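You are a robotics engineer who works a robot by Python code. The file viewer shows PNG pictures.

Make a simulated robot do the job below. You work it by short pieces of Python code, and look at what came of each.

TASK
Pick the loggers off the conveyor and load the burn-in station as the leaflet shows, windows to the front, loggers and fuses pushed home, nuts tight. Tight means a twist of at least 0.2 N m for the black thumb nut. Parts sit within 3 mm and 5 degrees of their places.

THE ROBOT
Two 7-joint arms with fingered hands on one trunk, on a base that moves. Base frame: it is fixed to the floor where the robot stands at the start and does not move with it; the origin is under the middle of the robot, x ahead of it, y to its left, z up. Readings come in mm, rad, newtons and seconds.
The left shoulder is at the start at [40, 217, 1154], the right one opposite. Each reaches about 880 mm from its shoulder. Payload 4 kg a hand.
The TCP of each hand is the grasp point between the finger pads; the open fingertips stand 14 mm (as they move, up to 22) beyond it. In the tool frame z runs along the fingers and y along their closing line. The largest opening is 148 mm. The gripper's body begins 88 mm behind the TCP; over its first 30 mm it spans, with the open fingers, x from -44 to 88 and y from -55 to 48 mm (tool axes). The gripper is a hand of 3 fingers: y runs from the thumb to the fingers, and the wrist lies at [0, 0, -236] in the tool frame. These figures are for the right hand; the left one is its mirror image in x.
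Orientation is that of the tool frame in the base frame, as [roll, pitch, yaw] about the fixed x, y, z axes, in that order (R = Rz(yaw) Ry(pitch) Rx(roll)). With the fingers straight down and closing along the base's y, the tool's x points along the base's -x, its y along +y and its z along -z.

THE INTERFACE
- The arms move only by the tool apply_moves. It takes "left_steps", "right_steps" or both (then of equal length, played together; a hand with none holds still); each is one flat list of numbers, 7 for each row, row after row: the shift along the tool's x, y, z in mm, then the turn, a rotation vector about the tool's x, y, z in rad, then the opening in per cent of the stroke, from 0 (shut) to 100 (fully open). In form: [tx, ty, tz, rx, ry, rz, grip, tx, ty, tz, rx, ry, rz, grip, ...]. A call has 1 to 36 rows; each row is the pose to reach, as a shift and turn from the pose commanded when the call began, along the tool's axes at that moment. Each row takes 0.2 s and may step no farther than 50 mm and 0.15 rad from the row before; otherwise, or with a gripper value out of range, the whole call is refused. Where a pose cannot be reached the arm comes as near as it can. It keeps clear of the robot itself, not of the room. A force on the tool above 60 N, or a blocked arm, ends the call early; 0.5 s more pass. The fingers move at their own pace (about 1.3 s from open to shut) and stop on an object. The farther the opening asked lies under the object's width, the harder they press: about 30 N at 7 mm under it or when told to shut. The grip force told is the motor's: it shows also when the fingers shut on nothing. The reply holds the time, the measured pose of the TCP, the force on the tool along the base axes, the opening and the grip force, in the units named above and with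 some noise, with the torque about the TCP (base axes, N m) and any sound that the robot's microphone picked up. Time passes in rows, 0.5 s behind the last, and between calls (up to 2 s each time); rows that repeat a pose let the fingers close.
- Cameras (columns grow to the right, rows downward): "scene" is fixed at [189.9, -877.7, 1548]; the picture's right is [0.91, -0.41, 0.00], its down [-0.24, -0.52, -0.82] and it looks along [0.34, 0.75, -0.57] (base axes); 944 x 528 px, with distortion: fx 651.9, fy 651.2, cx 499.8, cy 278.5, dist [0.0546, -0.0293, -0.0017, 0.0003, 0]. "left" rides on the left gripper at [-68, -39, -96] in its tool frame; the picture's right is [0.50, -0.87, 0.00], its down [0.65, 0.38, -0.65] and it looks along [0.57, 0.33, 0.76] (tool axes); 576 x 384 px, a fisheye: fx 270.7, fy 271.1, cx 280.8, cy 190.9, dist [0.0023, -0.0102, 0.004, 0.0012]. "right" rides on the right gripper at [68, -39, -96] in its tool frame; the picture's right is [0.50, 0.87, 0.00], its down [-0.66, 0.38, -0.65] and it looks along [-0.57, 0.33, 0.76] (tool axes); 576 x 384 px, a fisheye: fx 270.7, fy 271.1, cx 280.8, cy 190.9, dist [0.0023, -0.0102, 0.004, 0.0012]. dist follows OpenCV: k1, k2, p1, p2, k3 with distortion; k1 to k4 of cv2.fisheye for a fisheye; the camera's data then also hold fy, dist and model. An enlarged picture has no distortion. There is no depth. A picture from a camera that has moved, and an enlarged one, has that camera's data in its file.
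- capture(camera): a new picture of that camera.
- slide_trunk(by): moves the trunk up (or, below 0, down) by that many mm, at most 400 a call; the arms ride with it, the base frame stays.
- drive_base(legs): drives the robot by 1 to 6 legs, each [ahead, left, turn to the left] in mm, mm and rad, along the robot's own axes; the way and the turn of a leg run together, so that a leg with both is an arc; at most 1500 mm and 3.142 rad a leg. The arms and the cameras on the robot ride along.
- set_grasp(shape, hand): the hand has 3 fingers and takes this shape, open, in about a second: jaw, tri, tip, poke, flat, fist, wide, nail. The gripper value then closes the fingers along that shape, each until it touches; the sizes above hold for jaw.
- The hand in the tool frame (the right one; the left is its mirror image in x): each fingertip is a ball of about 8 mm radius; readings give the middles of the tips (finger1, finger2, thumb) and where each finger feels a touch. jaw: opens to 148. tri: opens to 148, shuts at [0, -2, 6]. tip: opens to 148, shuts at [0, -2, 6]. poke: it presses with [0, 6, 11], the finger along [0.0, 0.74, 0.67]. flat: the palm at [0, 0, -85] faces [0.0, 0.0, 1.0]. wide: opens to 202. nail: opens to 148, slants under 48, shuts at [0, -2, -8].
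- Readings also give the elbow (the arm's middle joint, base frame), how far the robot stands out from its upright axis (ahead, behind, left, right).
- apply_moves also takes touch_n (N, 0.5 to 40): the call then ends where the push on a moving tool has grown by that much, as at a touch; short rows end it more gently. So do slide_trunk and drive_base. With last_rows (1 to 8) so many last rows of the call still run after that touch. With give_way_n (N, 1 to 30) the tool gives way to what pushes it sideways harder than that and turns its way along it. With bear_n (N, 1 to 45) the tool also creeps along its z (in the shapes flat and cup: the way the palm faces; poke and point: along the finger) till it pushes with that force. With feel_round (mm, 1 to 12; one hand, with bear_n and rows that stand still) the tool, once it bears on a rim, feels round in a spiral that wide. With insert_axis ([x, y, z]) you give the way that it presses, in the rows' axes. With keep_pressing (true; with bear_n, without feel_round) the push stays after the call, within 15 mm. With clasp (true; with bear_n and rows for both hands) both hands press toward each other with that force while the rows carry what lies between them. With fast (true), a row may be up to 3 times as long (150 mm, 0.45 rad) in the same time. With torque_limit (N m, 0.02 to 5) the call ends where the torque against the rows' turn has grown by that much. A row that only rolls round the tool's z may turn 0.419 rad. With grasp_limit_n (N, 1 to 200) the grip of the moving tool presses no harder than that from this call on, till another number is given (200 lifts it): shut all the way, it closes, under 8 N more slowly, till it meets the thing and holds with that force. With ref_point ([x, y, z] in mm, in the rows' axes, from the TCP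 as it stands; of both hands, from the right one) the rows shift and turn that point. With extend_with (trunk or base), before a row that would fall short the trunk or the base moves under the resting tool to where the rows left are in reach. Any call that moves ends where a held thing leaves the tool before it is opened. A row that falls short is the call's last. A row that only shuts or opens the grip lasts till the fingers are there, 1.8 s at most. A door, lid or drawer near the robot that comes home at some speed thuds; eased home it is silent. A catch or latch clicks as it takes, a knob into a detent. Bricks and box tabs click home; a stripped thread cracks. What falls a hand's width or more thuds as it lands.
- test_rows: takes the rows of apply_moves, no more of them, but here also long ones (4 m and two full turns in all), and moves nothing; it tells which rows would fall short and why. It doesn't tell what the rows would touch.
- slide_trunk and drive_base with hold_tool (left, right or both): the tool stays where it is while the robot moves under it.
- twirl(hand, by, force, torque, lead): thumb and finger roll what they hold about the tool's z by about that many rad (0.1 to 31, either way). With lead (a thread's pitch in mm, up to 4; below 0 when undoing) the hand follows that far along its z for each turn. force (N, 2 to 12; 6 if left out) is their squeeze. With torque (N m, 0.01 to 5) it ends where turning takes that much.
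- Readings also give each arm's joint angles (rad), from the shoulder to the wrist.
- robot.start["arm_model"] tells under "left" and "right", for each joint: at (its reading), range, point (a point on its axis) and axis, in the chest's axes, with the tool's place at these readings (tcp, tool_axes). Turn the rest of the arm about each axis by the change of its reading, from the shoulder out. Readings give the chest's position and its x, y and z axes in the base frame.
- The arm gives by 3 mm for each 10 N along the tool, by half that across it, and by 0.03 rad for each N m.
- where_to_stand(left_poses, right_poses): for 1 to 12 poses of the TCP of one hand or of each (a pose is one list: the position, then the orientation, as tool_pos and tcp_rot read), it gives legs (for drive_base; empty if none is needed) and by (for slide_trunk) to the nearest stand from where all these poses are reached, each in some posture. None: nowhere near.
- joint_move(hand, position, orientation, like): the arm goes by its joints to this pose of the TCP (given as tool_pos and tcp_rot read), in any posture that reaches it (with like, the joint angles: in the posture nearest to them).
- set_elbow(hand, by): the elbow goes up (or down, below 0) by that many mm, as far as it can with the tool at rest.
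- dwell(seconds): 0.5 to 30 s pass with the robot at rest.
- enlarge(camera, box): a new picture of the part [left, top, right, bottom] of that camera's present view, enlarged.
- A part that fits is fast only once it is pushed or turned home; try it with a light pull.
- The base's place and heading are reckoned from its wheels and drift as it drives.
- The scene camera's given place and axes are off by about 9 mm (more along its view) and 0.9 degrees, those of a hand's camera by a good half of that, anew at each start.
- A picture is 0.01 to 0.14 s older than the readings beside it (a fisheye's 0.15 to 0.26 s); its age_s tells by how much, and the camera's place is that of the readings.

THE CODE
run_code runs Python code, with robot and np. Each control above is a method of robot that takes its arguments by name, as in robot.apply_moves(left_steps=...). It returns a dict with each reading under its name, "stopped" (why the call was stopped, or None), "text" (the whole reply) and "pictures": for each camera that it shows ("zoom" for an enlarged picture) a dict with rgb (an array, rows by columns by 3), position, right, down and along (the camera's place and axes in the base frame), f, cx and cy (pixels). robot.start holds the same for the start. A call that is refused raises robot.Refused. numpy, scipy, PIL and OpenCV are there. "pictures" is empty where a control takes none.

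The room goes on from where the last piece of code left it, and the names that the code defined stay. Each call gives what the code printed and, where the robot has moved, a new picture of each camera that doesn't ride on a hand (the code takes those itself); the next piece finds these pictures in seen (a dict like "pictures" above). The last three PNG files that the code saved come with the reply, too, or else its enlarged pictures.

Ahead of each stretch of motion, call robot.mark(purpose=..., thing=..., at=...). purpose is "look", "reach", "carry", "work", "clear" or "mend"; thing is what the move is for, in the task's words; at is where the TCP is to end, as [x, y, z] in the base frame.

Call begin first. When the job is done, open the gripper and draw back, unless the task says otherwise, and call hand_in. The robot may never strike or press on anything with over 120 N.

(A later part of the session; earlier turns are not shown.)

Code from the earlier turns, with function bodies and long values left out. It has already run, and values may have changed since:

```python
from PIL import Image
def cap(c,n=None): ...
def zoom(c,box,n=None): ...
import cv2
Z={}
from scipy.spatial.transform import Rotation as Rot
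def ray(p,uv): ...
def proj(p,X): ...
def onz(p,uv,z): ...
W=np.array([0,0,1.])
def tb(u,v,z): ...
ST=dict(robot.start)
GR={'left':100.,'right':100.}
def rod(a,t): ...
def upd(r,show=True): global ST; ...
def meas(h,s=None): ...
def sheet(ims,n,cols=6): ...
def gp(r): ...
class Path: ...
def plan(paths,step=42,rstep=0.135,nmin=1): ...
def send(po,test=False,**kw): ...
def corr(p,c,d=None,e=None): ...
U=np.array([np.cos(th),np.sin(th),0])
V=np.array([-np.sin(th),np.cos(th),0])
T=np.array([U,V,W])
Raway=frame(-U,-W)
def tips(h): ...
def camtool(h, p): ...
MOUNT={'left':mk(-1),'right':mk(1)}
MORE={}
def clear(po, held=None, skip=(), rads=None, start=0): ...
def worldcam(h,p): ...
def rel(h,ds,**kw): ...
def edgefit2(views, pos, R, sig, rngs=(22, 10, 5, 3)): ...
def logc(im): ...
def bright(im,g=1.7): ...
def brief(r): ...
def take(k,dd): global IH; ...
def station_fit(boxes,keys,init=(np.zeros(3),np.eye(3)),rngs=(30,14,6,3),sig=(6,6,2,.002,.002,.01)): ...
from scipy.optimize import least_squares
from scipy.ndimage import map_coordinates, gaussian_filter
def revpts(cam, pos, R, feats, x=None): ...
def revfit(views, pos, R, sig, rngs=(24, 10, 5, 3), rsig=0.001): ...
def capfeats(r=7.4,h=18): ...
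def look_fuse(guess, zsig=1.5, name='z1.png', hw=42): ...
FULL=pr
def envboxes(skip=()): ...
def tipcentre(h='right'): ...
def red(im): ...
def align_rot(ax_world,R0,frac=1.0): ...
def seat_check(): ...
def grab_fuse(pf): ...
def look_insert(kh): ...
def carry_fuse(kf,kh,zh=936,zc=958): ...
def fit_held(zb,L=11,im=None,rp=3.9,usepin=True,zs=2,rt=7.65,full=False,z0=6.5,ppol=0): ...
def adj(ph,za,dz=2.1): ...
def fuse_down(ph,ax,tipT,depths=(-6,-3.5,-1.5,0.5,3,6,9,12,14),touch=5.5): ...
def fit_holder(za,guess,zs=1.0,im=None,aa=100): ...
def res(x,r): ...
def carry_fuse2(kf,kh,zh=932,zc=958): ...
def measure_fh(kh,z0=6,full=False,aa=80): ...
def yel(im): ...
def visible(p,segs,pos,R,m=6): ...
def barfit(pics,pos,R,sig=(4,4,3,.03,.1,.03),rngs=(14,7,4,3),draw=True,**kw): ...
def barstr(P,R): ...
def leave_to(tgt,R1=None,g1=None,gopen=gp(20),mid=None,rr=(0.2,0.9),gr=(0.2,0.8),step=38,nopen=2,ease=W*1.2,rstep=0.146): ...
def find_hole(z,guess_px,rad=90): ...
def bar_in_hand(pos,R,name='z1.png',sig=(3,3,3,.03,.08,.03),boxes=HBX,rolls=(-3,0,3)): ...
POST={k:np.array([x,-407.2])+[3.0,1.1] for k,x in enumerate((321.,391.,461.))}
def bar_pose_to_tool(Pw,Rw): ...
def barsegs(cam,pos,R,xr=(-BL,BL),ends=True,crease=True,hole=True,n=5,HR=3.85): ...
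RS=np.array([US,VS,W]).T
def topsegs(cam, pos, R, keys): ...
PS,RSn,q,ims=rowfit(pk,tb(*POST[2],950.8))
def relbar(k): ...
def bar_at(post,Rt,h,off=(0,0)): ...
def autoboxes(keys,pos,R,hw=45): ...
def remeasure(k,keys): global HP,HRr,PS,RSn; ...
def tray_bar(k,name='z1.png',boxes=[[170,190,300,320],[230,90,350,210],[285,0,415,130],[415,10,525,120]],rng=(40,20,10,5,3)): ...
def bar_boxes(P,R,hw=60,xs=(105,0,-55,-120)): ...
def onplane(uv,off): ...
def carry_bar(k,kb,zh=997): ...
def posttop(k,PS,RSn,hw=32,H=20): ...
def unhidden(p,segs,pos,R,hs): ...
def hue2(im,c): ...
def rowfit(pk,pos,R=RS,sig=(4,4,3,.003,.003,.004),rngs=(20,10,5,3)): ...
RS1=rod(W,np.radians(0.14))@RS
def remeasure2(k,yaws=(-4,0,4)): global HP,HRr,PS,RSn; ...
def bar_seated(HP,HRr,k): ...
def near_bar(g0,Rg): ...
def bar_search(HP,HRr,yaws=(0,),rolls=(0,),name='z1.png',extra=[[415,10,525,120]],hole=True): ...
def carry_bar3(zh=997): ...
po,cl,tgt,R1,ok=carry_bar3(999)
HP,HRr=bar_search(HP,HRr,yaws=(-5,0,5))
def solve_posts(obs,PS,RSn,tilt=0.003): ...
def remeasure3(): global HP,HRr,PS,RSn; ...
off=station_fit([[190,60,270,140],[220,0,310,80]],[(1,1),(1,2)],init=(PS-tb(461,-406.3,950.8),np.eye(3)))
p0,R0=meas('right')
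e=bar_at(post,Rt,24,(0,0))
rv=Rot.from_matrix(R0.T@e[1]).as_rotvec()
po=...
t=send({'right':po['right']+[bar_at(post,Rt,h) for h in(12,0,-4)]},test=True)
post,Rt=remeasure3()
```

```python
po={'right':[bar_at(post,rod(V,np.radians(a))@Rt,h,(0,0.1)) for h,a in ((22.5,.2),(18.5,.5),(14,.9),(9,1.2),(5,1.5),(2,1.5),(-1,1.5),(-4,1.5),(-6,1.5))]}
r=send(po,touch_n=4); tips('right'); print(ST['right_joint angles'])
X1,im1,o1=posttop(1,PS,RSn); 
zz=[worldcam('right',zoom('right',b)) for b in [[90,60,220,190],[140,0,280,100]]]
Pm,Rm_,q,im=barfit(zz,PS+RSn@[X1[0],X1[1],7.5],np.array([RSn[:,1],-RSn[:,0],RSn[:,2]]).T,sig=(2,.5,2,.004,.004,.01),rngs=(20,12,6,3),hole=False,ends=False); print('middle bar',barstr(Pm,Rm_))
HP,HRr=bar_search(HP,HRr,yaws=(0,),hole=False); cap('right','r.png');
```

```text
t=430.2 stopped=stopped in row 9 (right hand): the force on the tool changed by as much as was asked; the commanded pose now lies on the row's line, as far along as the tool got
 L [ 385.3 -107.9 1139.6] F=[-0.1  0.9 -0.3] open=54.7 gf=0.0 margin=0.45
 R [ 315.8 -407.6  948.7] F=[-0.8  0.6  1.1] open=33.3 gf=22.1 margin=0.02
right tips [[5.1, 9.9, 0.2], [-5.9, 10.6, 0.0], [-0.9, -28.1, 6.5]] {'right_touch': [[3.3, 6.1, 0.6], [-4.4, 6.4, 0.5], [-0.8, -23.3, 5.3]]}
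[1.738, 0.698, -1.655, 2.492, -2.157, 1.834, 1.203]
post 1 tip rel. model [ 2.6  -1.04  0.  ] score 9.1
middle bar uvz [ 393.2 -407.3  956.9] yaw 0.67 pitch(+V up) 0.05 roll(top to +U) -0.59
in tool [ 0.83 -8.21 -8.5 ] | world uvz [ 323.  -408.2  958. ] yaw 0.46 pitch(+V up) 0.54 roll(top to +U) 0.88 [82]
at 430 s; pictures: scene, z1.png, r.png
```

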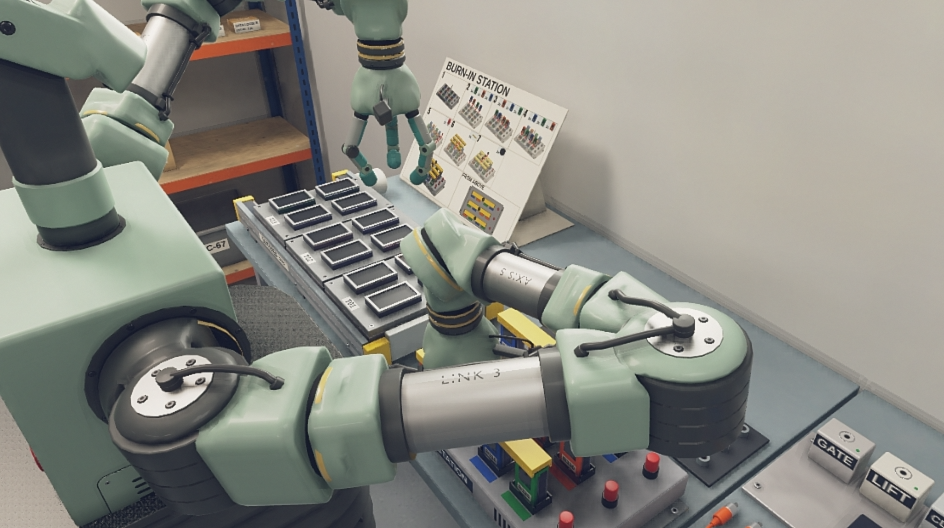

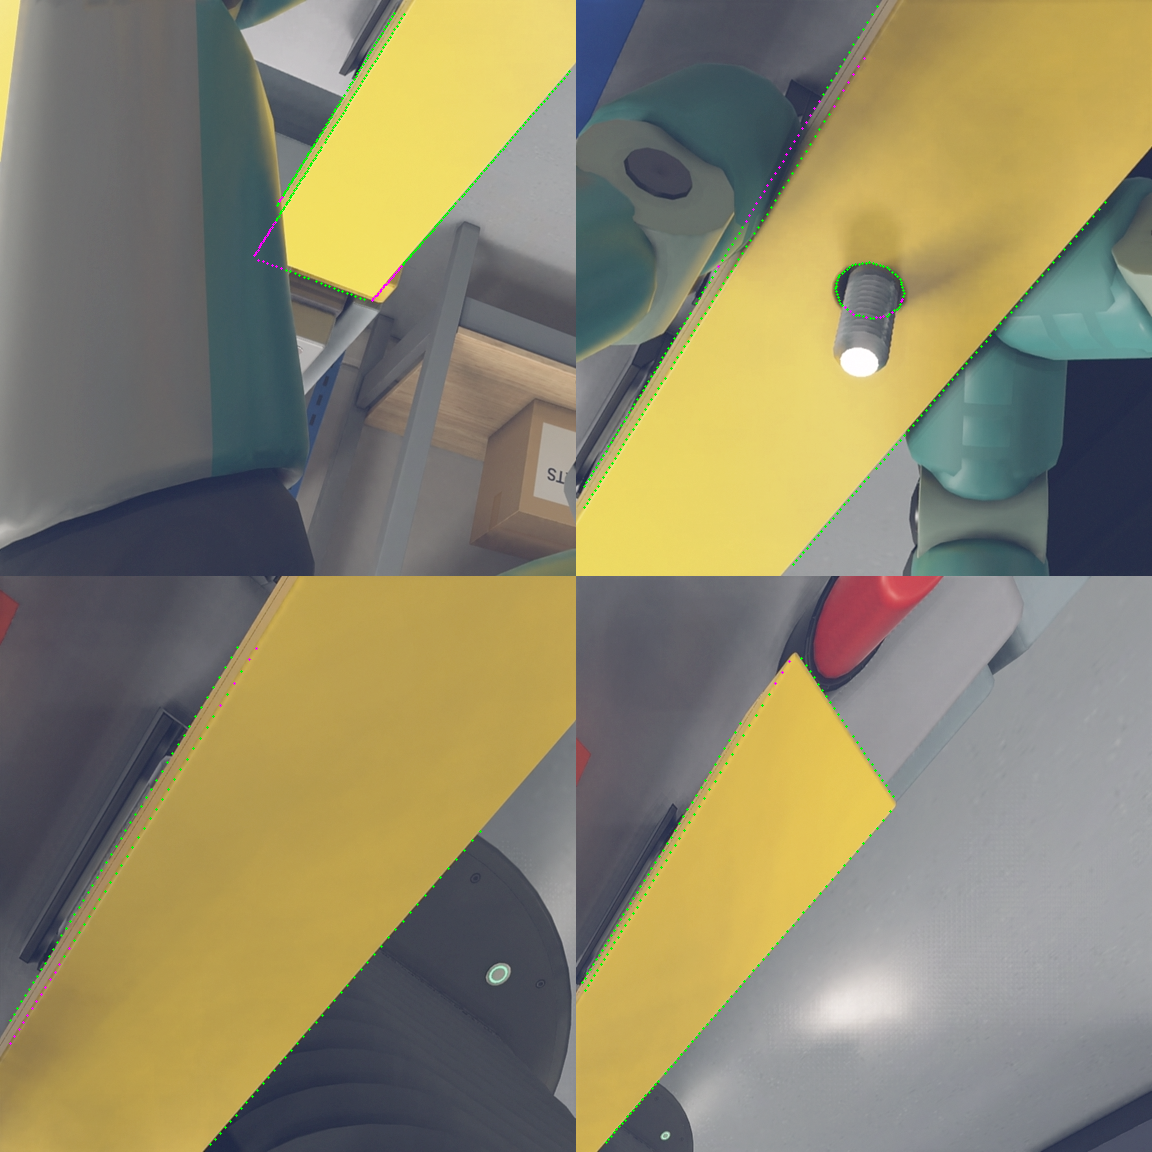

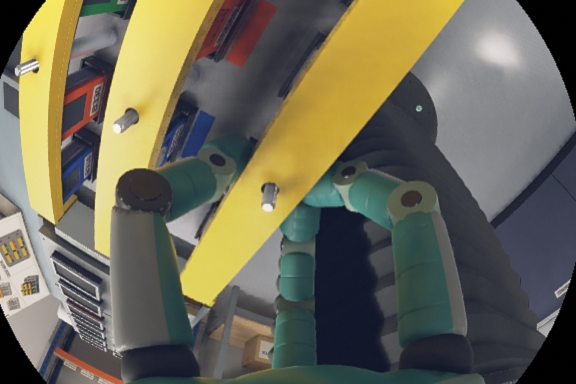

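```python
zn=Z['r_n3']
for uv in [(329,256),(143,461)]: print([np.round(T@onz(zn,uv,z),1) for z in (860,862)])
for uv in [(327,251),(420,178),(538,142)]: print(T@onz(Z['s_n3'],uv,863))
pts=np.array([(364,177),(402,187),(408,220),(383,266),(342,308),(295,325),(263,313),(257,275),(277,230),(316,193)])
X=np.array([T@onz(zn,uv,861) for uv in pts]); c=T@onz(zn,(329,256),861); print(np.round(np.linalg.norm(X-c,axis=1),1),np.round(np.degrees(np.arctan2(*(X-c)[:,[1,0]].T))))
Image.fromarray(np.clip(zn['rgb'][140:350,210:420]*2.5,0,255).astype(np.uint8)).resize((840,840),Image.BICUBIC).save('z1.png')
```

```text
[array([ 558.7, -517.7,  860. ]), array([ 559. , -519.2,  862. ])]
[array([ 607.8, -513.9,  860. ]), array([ 607.4, -515.4,  862. ])]
[ 555.14 -524.45  863.  ]
[ 603.82 -520.96  863.  ]
[ 648.23 -533.31  863.  ]
[13.1 13.6 13.1 11.6 12.3 13.  13.2 12.8 12.9 13.1] [-148.  177.  148.  111.   68.   29.   -7.  -45.  -81. -114.]
at 430 s; pictures: z1.png
```

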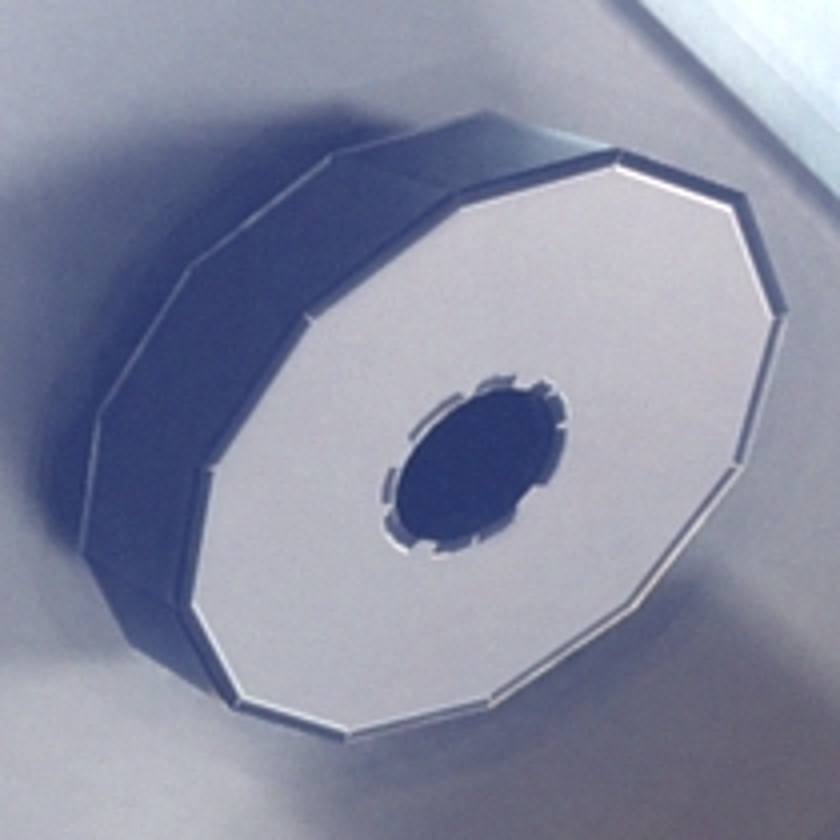

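```python
MORE['sb0']=(tb(322.5,-407.5,951.5),(14.5,125,6.5))
NUTS={0:np.array([556.8,-522.6]),1:np.array([605.4,-519.2]),2:np.array([649.7,-531.4])}
for k,n in NUTS.items(): MORE['nut%d'%k]=(tb(n[0],n[1],856.5),(11.5,11.5,5.5))
def RZ(a): return rod(W,np.radians(a))@Raway
p0,R0=meas('right'); tgt=tb(*NUTS[2],902)
mid=[p0+W*42+U*1.5,p0+W*54+U*25,tb(450,-440,1006),tb(560,-495,995),tb(640,-528,950),tgt+W*15,tgt]
po=leave_to(tgt,R1=RZ(100),g1=100,gopen=gp(38),mid=mid,step=40,rr=(0.0,1.0),gr=(0.55,0.95),ease=U*0.0); cl=clear(po,start=4); t=send(po,test=True); print(t)
assert cl>4 and t.startswith('every')
robot.mark(purpose='reach',thing='black thumb nut',at=[float(x) for x in tb(*NUTS[2],866)])
r=send(po); print(ST['right_joint angles'])
r=upd(robot.set_grasp(shape='tip',hand='right'),False); brief(r); tips('right'); GR['right']=100
pr=cap('right','r.png'); zn=worldcam('right',zoom('right',[250,110,326,186],'z1.png'))
Z['s_done_bars']=corr(zoom('scene',[400,330,700,528],'z2.png'),'scene')
```

```text
[(316, -408, 949), (316, -408, 949), (316, -408, 958), (319, -408, 978), (336, -408, 999), (372, -417, 1003), (408, -428, 1005), (443, -440, 1004), (478, -455, 1003), (511, -471, 1000), (545, -487, 994), (577, -502, 983), (609, -515, 967), (634, -526, 949), (646, -530, 927), (649, -531, 911), (650, -531, 902)]
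clearance [(14.0, 'r:post1', 7), (14.3, 'r:post0', 5), (14.5, 'r:sb0', 4), (18.2, 'r:post2', 7), (19.9, 'r:L02', 4)] rows 17
every row is in reach
t=435.1 stopped=None
 L [ 385. -108. 1140.] F=[ 0.6 -0.3 -0.1] open=54.7 gf=0.0 margin=0.46
 R [ 649.6 -530.6  900.4] F=[-0.9  0.3  0.5] open=146.7 gf=0.3 margin=0.61
[1.649, 0.375, -1.958, 0.677, -1.754, 1.684, -1.981]
t=436.0 stopped=None
 L [ 385.  -108.1 1139.9] F=[-0.8  0.6 -0.5] open=54.7 gf=0.0 margin=0.46
 R [ 649.7 -530.7  900.8] F=[-0.3  0.3  0.4] open=146.7 gf=0.1 margin=0.61
right tips [[71.7, 40.6, 4.7], [-71.0, 41.2, 5.6], [0.4, -82.7, 5.8]] {'right_touch': [[3.3, 6.1, 0.6], [-4.4, 6.4, 0.5], [-0.8, -23.3, 5.3]]}
at 436 s; pictures: scene, r.png, z1.png, z2.png
```

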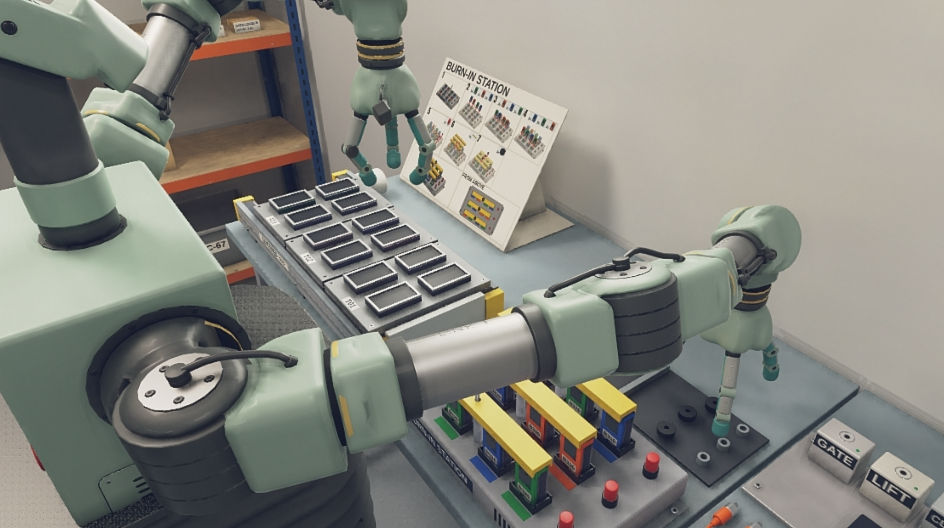

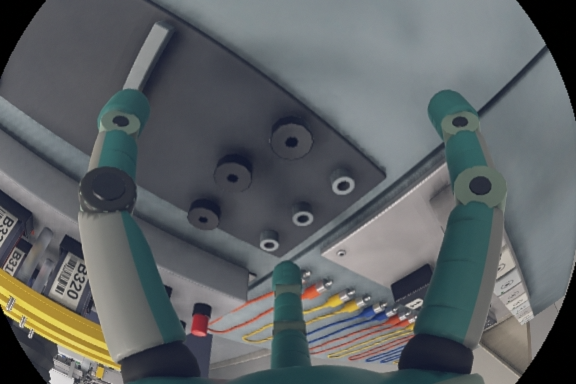

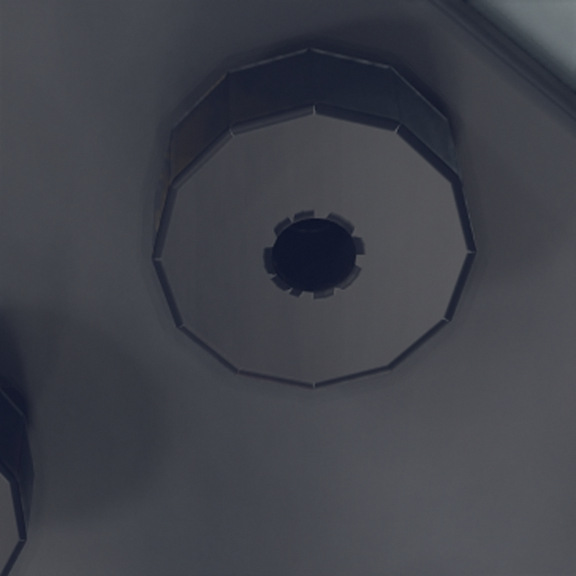

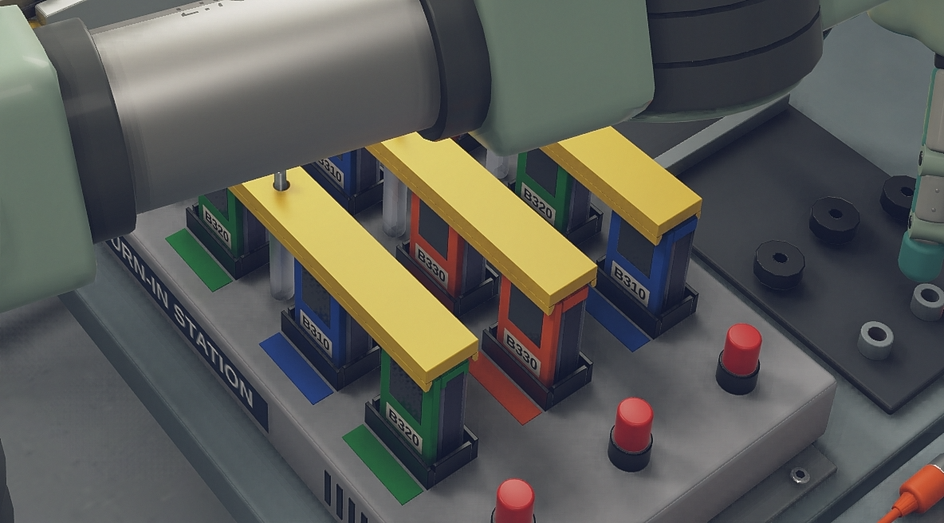

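```python
top=np.array([(314,106),(400,127),(461,179),(477,252),(451,322),(391,371),(314,389),(237,374),(177,329),(152,258),(170,184),(230,129)],float)
bot={0:(310,49),1:(389,66),2:(448,116),11:(228,73),10:(171,130)}
c0=onz(zn,(314,255),861); v0=onz(zn,top[0],861)-c0; a0=np.arctan2(v0[1],v0[0])
def res(x,r):
    A=x[3]-np.radians(30)*np.arange(12); P=x[:3]+np.c_[r*np.cos(A),r*np.sin(A),0*A-0.4]
    return np.r_[(proj(zn,P)-top).ravel(),(proj(zn,P[list(bot)]-W*x[4])-np.array(list(bot.values()))).ravel()]
for r_ in (12.5,13,13.45):
    s=least_squares(res,np.r_[c0,a0,9],args=(r_,)); print(r_,T@s.x[:3],s.x[4],np.sqrt(2*s.cost/34))
a=[onz(zn,uv,861) for uv in[(272,256),(356,253),(263,258),(365,250)]]; print('hole',np.linalg.norm(a[0]-a[1]),np.linalg.norm(a[2]-a[3]))
# range check against the fuse stands and the other nuts
zq=worldcam('right',zoom('right',[170,140,370,260],'z1.png'))
```

```text
12.5 [ 655.26 -531.63  867.57] 9.47264800643327 1.3336744861414325
13 [ 653.01 -533.84  862.28] 9.851553878174688 1.3336744861414702
13.45 [ 650.98 -535.83  857.51] 10.192569185455241 1.3336744861415573
hole 6.767656535045101 8.23103417434516
at 436 s; pictures: z1.png
```

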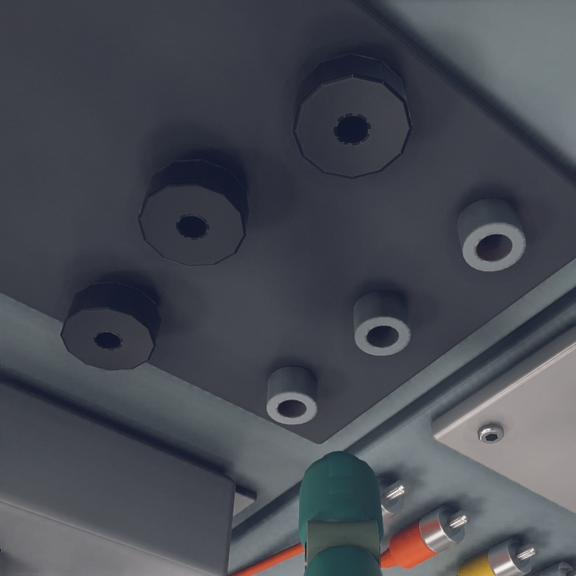

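```python
print(MOUNT['right'][0]); MOUNT['right']=(MOUNT['right'][0]-np.array([1.7,2.0,0]),MOUNT['right'][1])
NR,NH=13.0,10.2
def nutsegs(cam,pos,R,bottom=True):
    c=R.T@(cam-pos); S=[]; A=np.radians(30)*np.arange(13); Vx=np.c_[NR*np.cos(A),NR*np.sin(A),0*A-0.4]
    for a,b in zip(Vx,Vx[1:]):
        n=(a+b)/2; n[2]=0; n/=np.linalg.norm(n); front=(c-(a+b)/2)@n>0; e=(b-a)*0.12
        S.append((a+e,b-e,-n,0))
        if front and bottom and (c/np.linalg.norm(c))@n>0.2: S.append((a+e-[0,0,NH-0.5],b-e-[0,0,NH-0.5],-n,0))
    return S
def dark_hole(z,c,rad=120):
    g=gaussian_filter(z['rgb'].astype(np.float32).mean(2),1.5); m=np.zeros(g.shape,np.uint8); cv2.circle(m,(int(c[0]),int(c[1])),rad,1,-1); best=None
    lo=np.percentile(g[m>0],1); md=np.percentile(g[m>0],60)
    for f in (0.3,0.45,0.6):
        B=((g<lo+(md-lo)*f)&(m>0)).astype(np.uint8); B=cv2.morphologyEx(B,cv2.MORPH_OPEN,np.ones((5,5),np.uint8))
        for cn in cv2.findContours(B,cv2.RETR_EXTERNAL,cv2.CHAIN_APPROX_NONE)[0]:
            if len(cn)<60: continue
            e=cv2.fitEllipse(cn); fill=cv2.contourArea(cn)/(np.pi*e[1][0]*e[1][1]/4+1e-6); rough=len(cn)/(np.pi*(e[1][0]+e[1][1])/2)
            if 0.95<fill<1.04 and e[1][0]>0.6*e[1][1] and 50<e[1][1]<150 and rough<1.0: return np.array(e[0])
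    return None
def look_nut(g,name='z1.png',zs=1.0):
    c=proj(worldcam('right',dict(FULL)),g-W*3)[0]; z=worldcam('right',zoom('right',[c[0]-40,c[1]-40,c[0]+40,c[1]+40])); h=dark_hole(z,proj(z,g)[0]); print('hole px',h)
    if h is not None: g=onz(z,h,g[2]-0.4)+W*0.4
    res=[]; ch=[logc(z['rgb'])*2.5]
    for ph in (0,7.5,15,22.5):
        R=rod(W,np.radians(ph)); im=bright(z['rgb'],2.5)
        P,Rn,q=edgefit2([(z,ch,nutsegs(z['position'],g,R),1,im)],g,R,(1,1,zs,1e-4,1e-4,.1),rngs=(9,5,3))
        res.append((np.mean([float(x.split('/')[0]) for x in q[0].split()]),P,Rn,im))
    sc,P,Rn,im=max(res,key=lambda x:x[0]); Image.fromarray(im).save(name); print('nut top',T@P,[round(x[0]) for x in res]); return P
pn=look_nut(tb(650.8,-532.3,861.8))
def grab_nut(pn,R1):
    p0,R0=meas('right'); g0=GR['right']; g=gp(25.5); top=pn+W*4
    if g0>g+10:
        po={'right':[(p0+(top+W*17-p0)*f,R1,g) for f in (.2,.45,.7,.9,1)]}; r=send(po)
    po={'right':[(top+W*d,R1,g) for d in ((20,) if g0<=g+10 else ())+(11,6,2.5,-0.5,-3.5,-6)]}; r=send(po,touch_n=2.5); return r
r=grab_nut(pn,RZ(100)); tips('right'); z=zoom('right',[240,125,336,221]); Image.fromarray(bright(z['rgb'],2.2)).save('z2.png')
```

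```text
[ 67.9 -39.2 -95.7]
hole px [288.43 316.62]
nut top [ 649.61 -532.99  859.62] [79, 67, 81, 79]
t=438.4 stopped=None
 L [ 385.  -108.1 1139.9] F=[ 0.4 -0.2 -0.1] open=54.7 gf=0.0 margin=0.46
 R [ 647.2 -531.1  880. ] F=[0.4 0.1 0.2] open=32.7 gf=0.2 margin=0.62
t=440.4 stopped=stopped in row 6 (right hand): the force on the tool changed by as much as was asked; the commanded pose now lies on the row's line, as far along as the tool got
 L [ 385.4 -108.1 1139.7] F=[ 0.7 -0.4  0. ] open=54.7 gf=0.0 margin=0.46
 R [ 650.8 -533.8  860.8] F=[-0.3  0.3  0.5] open=34.3 gf=0.0 margin=0.61
right tips [[21.4, 13.7, 5.9], [-22.5, 12.3, 5.8], [-0.1, -24.0, 5.2]] {'right_touch': [[3.3, 6.1, 0.6], [-4.4, 6.4, 0.5], [-0.8, -23.3, 5.3]]}
at 440 s; pictures: scene, z1.png, z2.png
```

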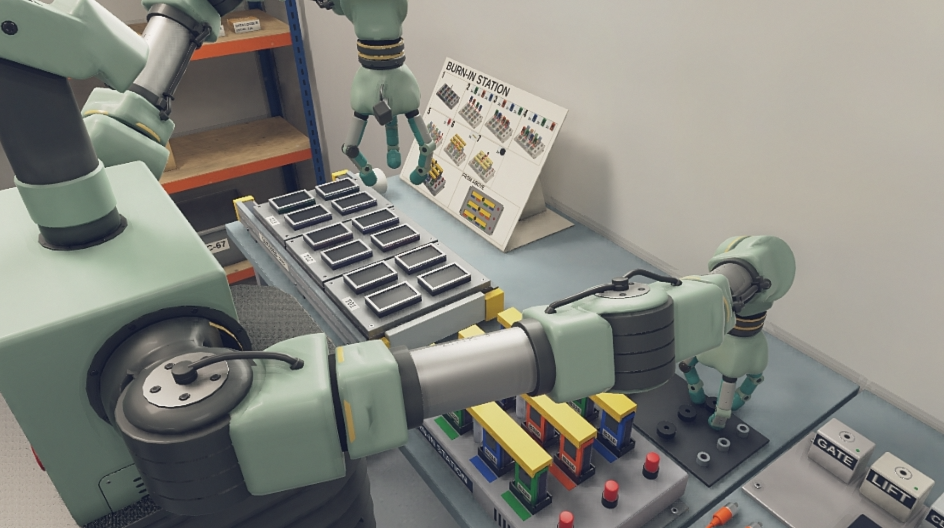

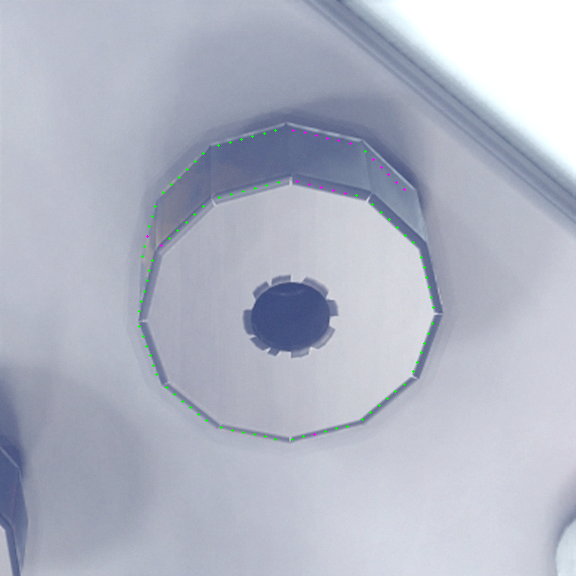

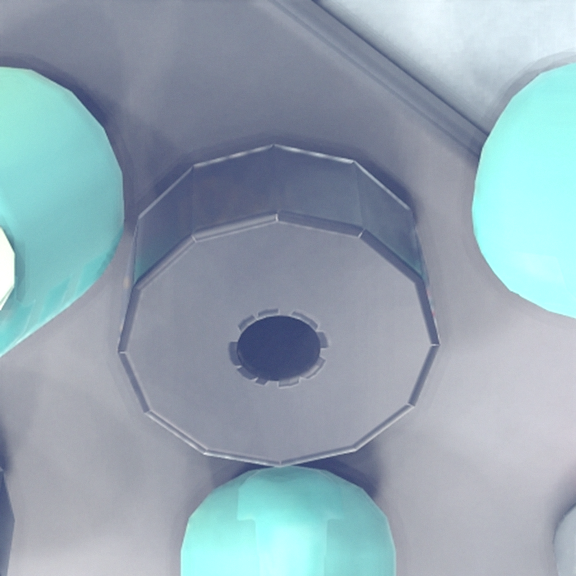

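```python
def nut_pts(zt,top,bot=None,z0=3,free_tilt=True):
    top=np.array(top,float); ok=~np.isnan(top[:,0]); o,d=ray(zt,np.nanmean(top,0)); c0=o+d*(z0-o[2])/d[2]; i0=np.argmax(ok); o,d=ray(zt,top[i0]); v=o+d*(z0-o[2])/d[2]-c0
    a0=np.arctan2(v[1],v[0])-np.radians(30)*i0
    def model(x):
        A=x[3]+np.radians(30)*np.arange(12); R=Rot.from_rotvec([x[4],x[5],0]).as_matrix(); return x[:3]+np.c_[NR*np.cos(A),NR*np.sin(A),0*A+0.4]@R.T,R
    def res(x):
        P,R=model(x); o=[(proj(zt,P[ok])-top[ok]).ravel(),x[4:6]/(0.1 if free_tilt else 1e-3)]
        if bot: o.append((proj(zt,P[list(bot)]+R[:,2]*9.85)-np.array(list(bot.values()))).ravel())
        return np.concatenate(o)
    s=least_squares(res,np.r_[c0,a0,0,0]); R=model(s.x)[1]; print('nut top in tool',s.x[:3],'axis',np.degrees(R[:2,2]),'rms %.1f'%np.sqrt(2*s.cost/len(s.fun))); return s.x[:3],R[:,2]
zt=camtool('right',z)
nc,na=nut_pts(zt,[(277,212),(364,233),(425,283),(440,346),(416,407),(360,452),(283,467),(203,455),(144,413),(118,351),(132,286),(193,236)],{0:(275,144),1:(356,162),11:(193,166)})
p0,R0=meas('right'); d=R0@np.r_[nc[:2],0]*0.9+W*0.4; g=GR['right']
r=rel('right',[(d,g)]+[(d,0)]*5,grasp_limit_n=12); tips('right'); z=zoom('right',[240,125,336,221]); Image.fromarray(bright(z['rgb'],2.2)).save('z2.png')
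```

```text
nut top in tool [ 0.92 -2.61 -1.44] axis [0.05 0.41] rms 1.2
t=442.2 stopped=None
 L [ 385.  -108.1 1139.9] F=[-1.2  1.1  0.3] open=54.7 gf=0.1 margin=0.46
 R [ 650.1 -532.6  860.5] F=[ 0.3 -0.6  0.4] open=20.4 gf=12.3 margin=0.63
  >> left_mean force: [-0.02, -0.33, -0.04]
  >> right_mean force: [-0.14, 0.11, 0.31]
right tips [[15.0, 10.6, 5.8], [-16.7, 9.0, 4.6], [0.6, -16.0, 4.5]] {'right_touch': [[10.9, 6.7, 5.6], [-11.5, 7.1, 5.1], [0.6, -11.0, 5.0]]}
at 442 s; pictures: scene, z2.png
```

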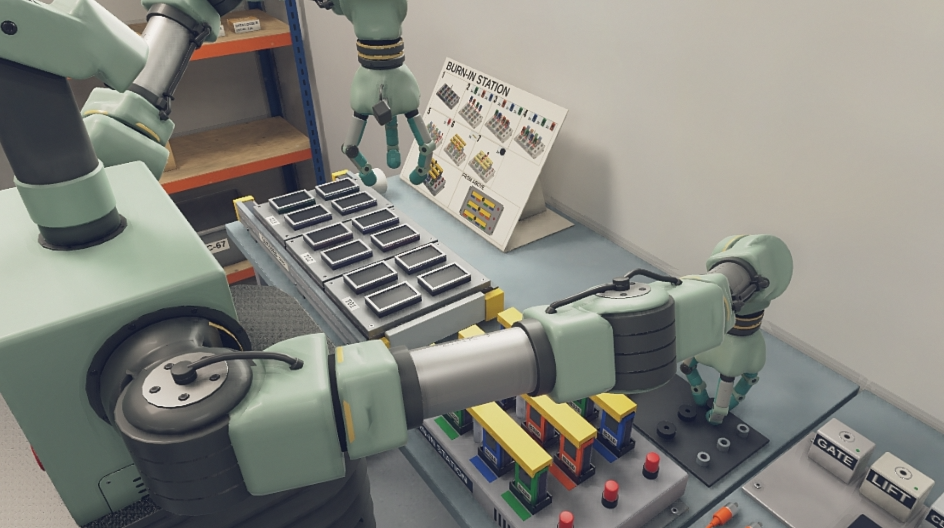

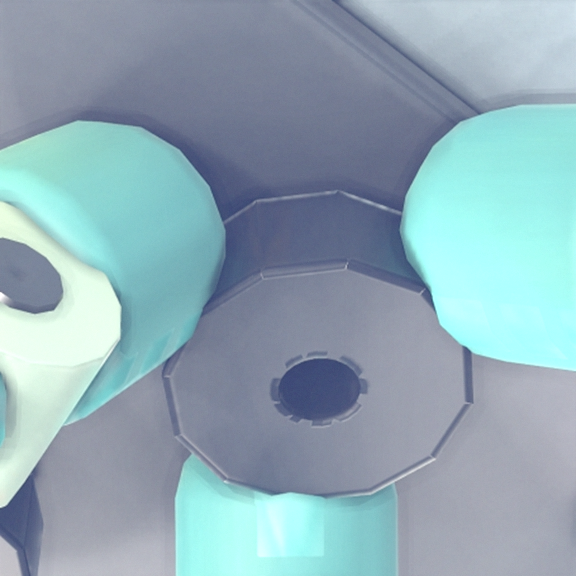

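```python
for z_ in (856,858,860,862):
    N=[onz(zq,uv,z_) for uv in[(352,130),(192,226),(108,340)]]; S_=[onz(zq,uv,z_) for uv in[(494,246),(382,335),(292,407)]]
    print(z_,np.round([np.linalg.norm(N[0]-N[2]),np.linalg.norm(S_[0]-S_[2]),np.linalg.norm(N[0]-S_[0]),np.linalg.norm(N[2]-S_[2])],1))
N=[onz(Z['s_n3'],uv,863) for uv in[(538,142),(420,178),(327,251)]]; S_=[onz(Z['s_n3'],uv,862.5) for uv in[(575,313),(488,376)]]
print('scene',np.linalg.norm(N[0]-N[2]),2*np.linalg.norm(S_[0]-S_[1]),np.linalg.norm(N[2]-S_[1]), 'nut width',np.linalg.norm(onz(Z['s_n3'],(285,258),863)-onz(Z['s_n3'],(371,262),863)))
zt=camtool('right',z); nan=(np.nan,np.nan)
nc,na=nut_pts(zt,[(346,260),(426,288),(470,346),(473,404),(437,461),(370,496),nan,(222,484),(175,436),(163,375),nan,(260,267)],{0:(339,190),11:(257,200)})
print(tipcentre())
```

```text
856 [97.7 85.5 50.8 61. ]
858 [96.3 84.3 50.1 60.1]
860 [95.  83.1 49.4 59.3]
862 [93.6 81.9 48.7 58.4]
scene 93.5101049953058 83.30728599634153 62.788946172834535 nut width 26.946098539408176
nut top in tool [-1.26  2.45 -1.3 ] axis [-1.19  0.28] rms 1.3
(array([-0.44,  1.76]), np.float64(17.793782098480445))
at 442 s; pictures: none, as the robot has not moved
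```

```python
import inspect
s=cap('scene','s.png'); r_=cap('right'); Image.fromarray(bright(r_['rgb'],1.6)).resize((1152,768)).save('r.png')
z=zoom('right',[240,125,336,221]); Image.fromarray(bright(z['rgb'],2.2)).save('z1.png')
print(ST['right_joint angles'], meas('right'))
```

```text
[1.581, 0.377, -1.939, 0.668, -1.752, 1.602, -1.95] (array([ 746. , -387. ,  860.5]), array([[ 0.93,  0.37,  0.01],
       [ 0.37, -0.93,  0.  ],
       [ 0.01, -0.  , -1.  ]]))
at 442 s; pictures: s.png, r.png, z1.png
```

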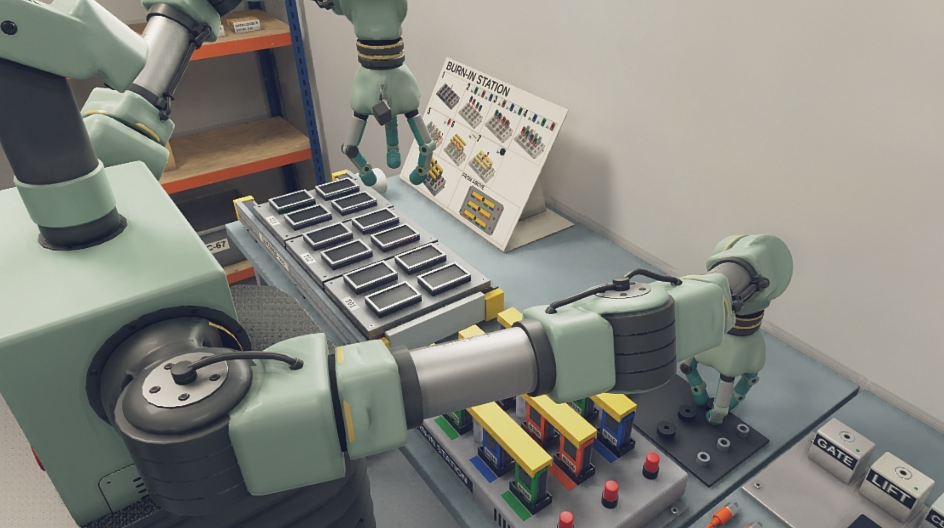

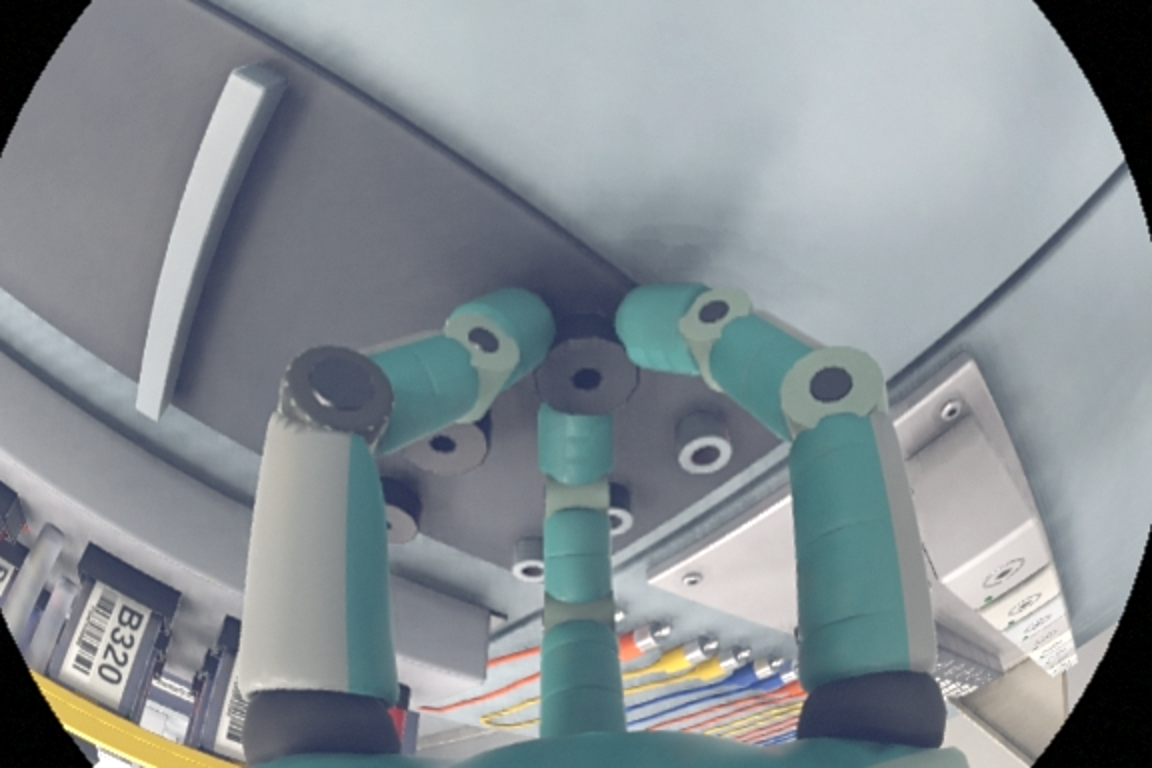

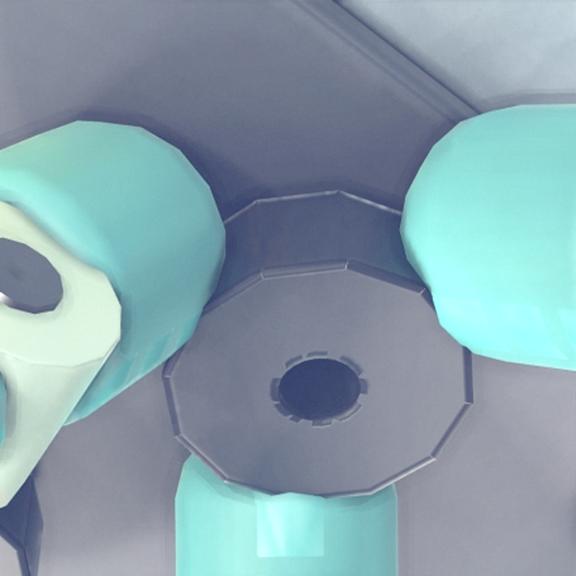

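```python
l=worldcam('left',cap('left')); im=bright(l['rgb'],1.4).copy()
for k in range(3):
    X=tb(POST[k][0],POST[k][1],970); c=proj(l,X)[0]; print(k,c,np.linalg.norm(X-l['position'])); cv2.circle(im,(int(c[0]),int(c[1])),4,(255,0,255),1)
Image.fromarray(im).resize((1152,768)).save('l.png'); print(T@l['position'],T@l['along'])
```

```text
0 [ 179.7  -184.26] 352.135049088558
1 [ 119.75 -139.29] 353.07984302743364
2 [ 71.13 -89.83] 367.60258148315467
[ 351.29 -170.37 1230.21] [ 0.33  0.56 -0.76]
at 442 s; pictures: l.png
```

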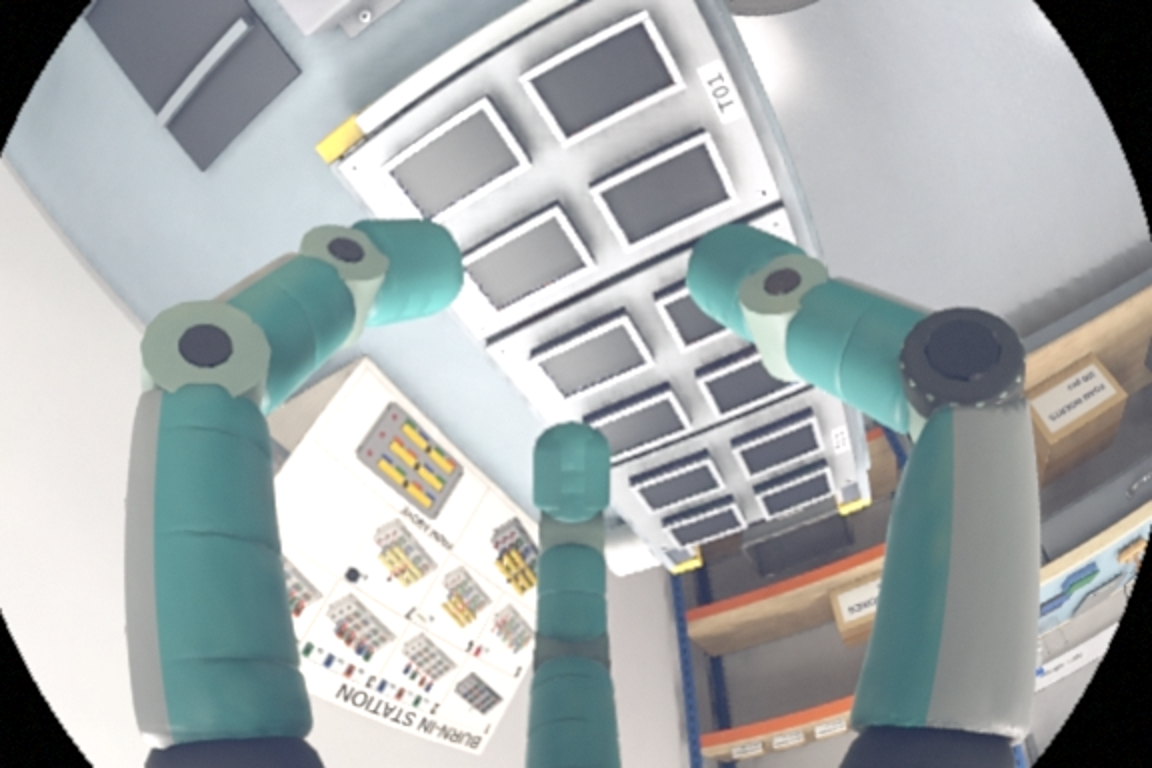

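```python
z=zoom('left',[160,190,280,310]); Image.fromarray(z['rgb']).rotate(160,resample=Image.BICUBIC).resize((900,900)).save('z1.png')
NUTBOX=MORE.pop('nut2',None)
p0,R0=meas('right')
for ang in (170,178):
    R1=RZ(ang); tgt=tb(463,-404,971+12+18)
    P=Path('right',[p0+W*25,p0+W*60,tb(600,-505,985),tb(520,-440,1012),tb(468,-407,1012),tgt],R1,0,rr=(0.15,0.9)); 
    po=plan([P],step=36,rstep=0.14)
    print([tuple(int(round(y)) for y in T@x[0]) for x in po['right']])
    clear(po,held=('right',np.array([0,0,2.]),np.eye(3),(13,13,5.5),(0,0,5.5)),start=2)
    print(send(po,test=True))
```

```text
[(650, -533, 865), (650, -533, 875), (650, -533, 888), (650, -532, 906), (643, -529, 926), (632, -523, 943), (620, -516, 959), (606, -507, 973), (591, -497, 984), (576, -485, 992), (560, -472, 999), (544, -459, 1004), (527, -447, 1008), (510, -434, 1011), (494, -424, 1012), (481, -415, 1011), (471, -409, 1008), (465, -405, 1004), (463, -404, 1001)]
clearance [(12.9, 'held:post2', 18), (14.2, 'r:post2', 18), (18.9, 'r:nut1', 2), (19.2, 'r:table', 2), (19.3, 'held:nut1', 2)] rows 19
every row is in reach
[(650, -533, 865), (650, -533, 872), (650, -533, 884), (650, -533, 899), (647, -531, 917), (638, -526, 934), (628, -520, 949), (617, -514, 963), (604, -506, 974), (590, -496, 984), (576, -486, 992), (562, -474, 998), (548, -463, 1002), (533, -451, 1007), (518, -440, 1010), (502, -429, 1012), (489, -420, 1012), (478, -413, 1011), (470, -408, 1008), (465, -405, 1004), (463, -404, 1001)]
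clearance [(12.9, 'held:post2', 20), (13.9, 'r:post2', 20), (15.9, 'r:table', 2), (17.0, 'held:table', 2), (17.4, 'r:nut1', 2)] rows 21
every row is in reach
at 442 s; pictures: scene, z1.png
```

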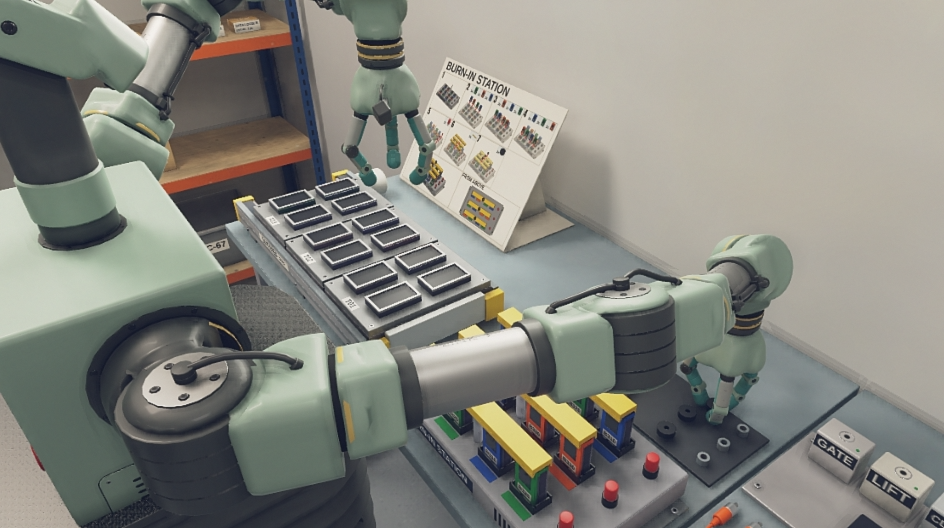

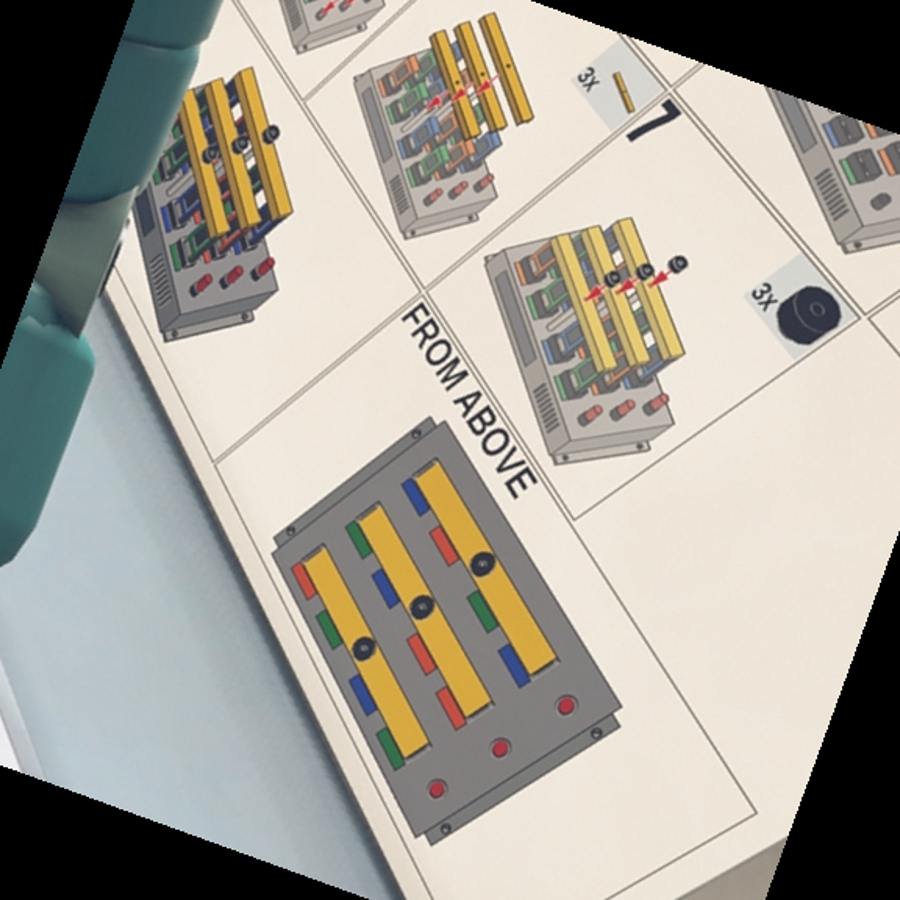

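```python
R1=RZ(160); tgt=tb(463,-404,1006)
P=Path('right',[p0+W*25,p0+W*60,tb(600,-505,985),tb(520,-440,1012),tb(470,-408,1012),tgt],R1,0,rr=(0.15,0.9))
po=plan([P],step=36,rstep=0.14)
clear(po,held=('right',np.array([0,0,2.]),np.eye(3),(13,13,5.5),(0,0,5.5)),start=2); t=send(po,test=True); print(t)
robot.mark(purpose='carry',thing='black thumb nut',at=[float(x) for x in tb(463,-404,983)])
if t.startswith('every'):
    r=send(po); tips('right'); print(ST['right_joint angles'])
    r_=cap('right'); r_=cap('right'); Image.fromarray(bright(r_['rgb'],1.6)).resize((1152,768)).save('r.png')
    z=zoom('right',[240,105,336,221]); Image.fromarray(bright(z['rgb'],1.6)).save('z1.png')
```

```text
clearance [(17.9, 'held:post2', 15), (19.1, 'r:post2', 15), (22.5, 'held:nut1', 2), (22.9, 'r:nut1', 2), (26.1, 'r:table', 2)] rows 16
every row is in reach
t=446.7 stopped=None
 L [ 385.1 -108.  1139.8] F=[-0.6  0.6 -0.3] open=54.7 gf=0.1 margin=0.46
 R [ 462.9 -405.  1006.2] F=[0.1 0.7 0.1] open=20.2 gf=11.9 margin=0.68
right tips [[15.8, 8.8, 6.6], [-15.5, 9.1, 4.3], [0.6, -16.0, 4.5]] {'right_touch': [[12.3, 7.2, 6.0], [-10.3, 7.5, 5.4], [1.6, -11.1, 5.0]]}
[1.979, 0.576, -1.89, 1.799, -1.775, 1.696, -2.154]
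at 447 s; pictures: scene, r.png, z1.png
```

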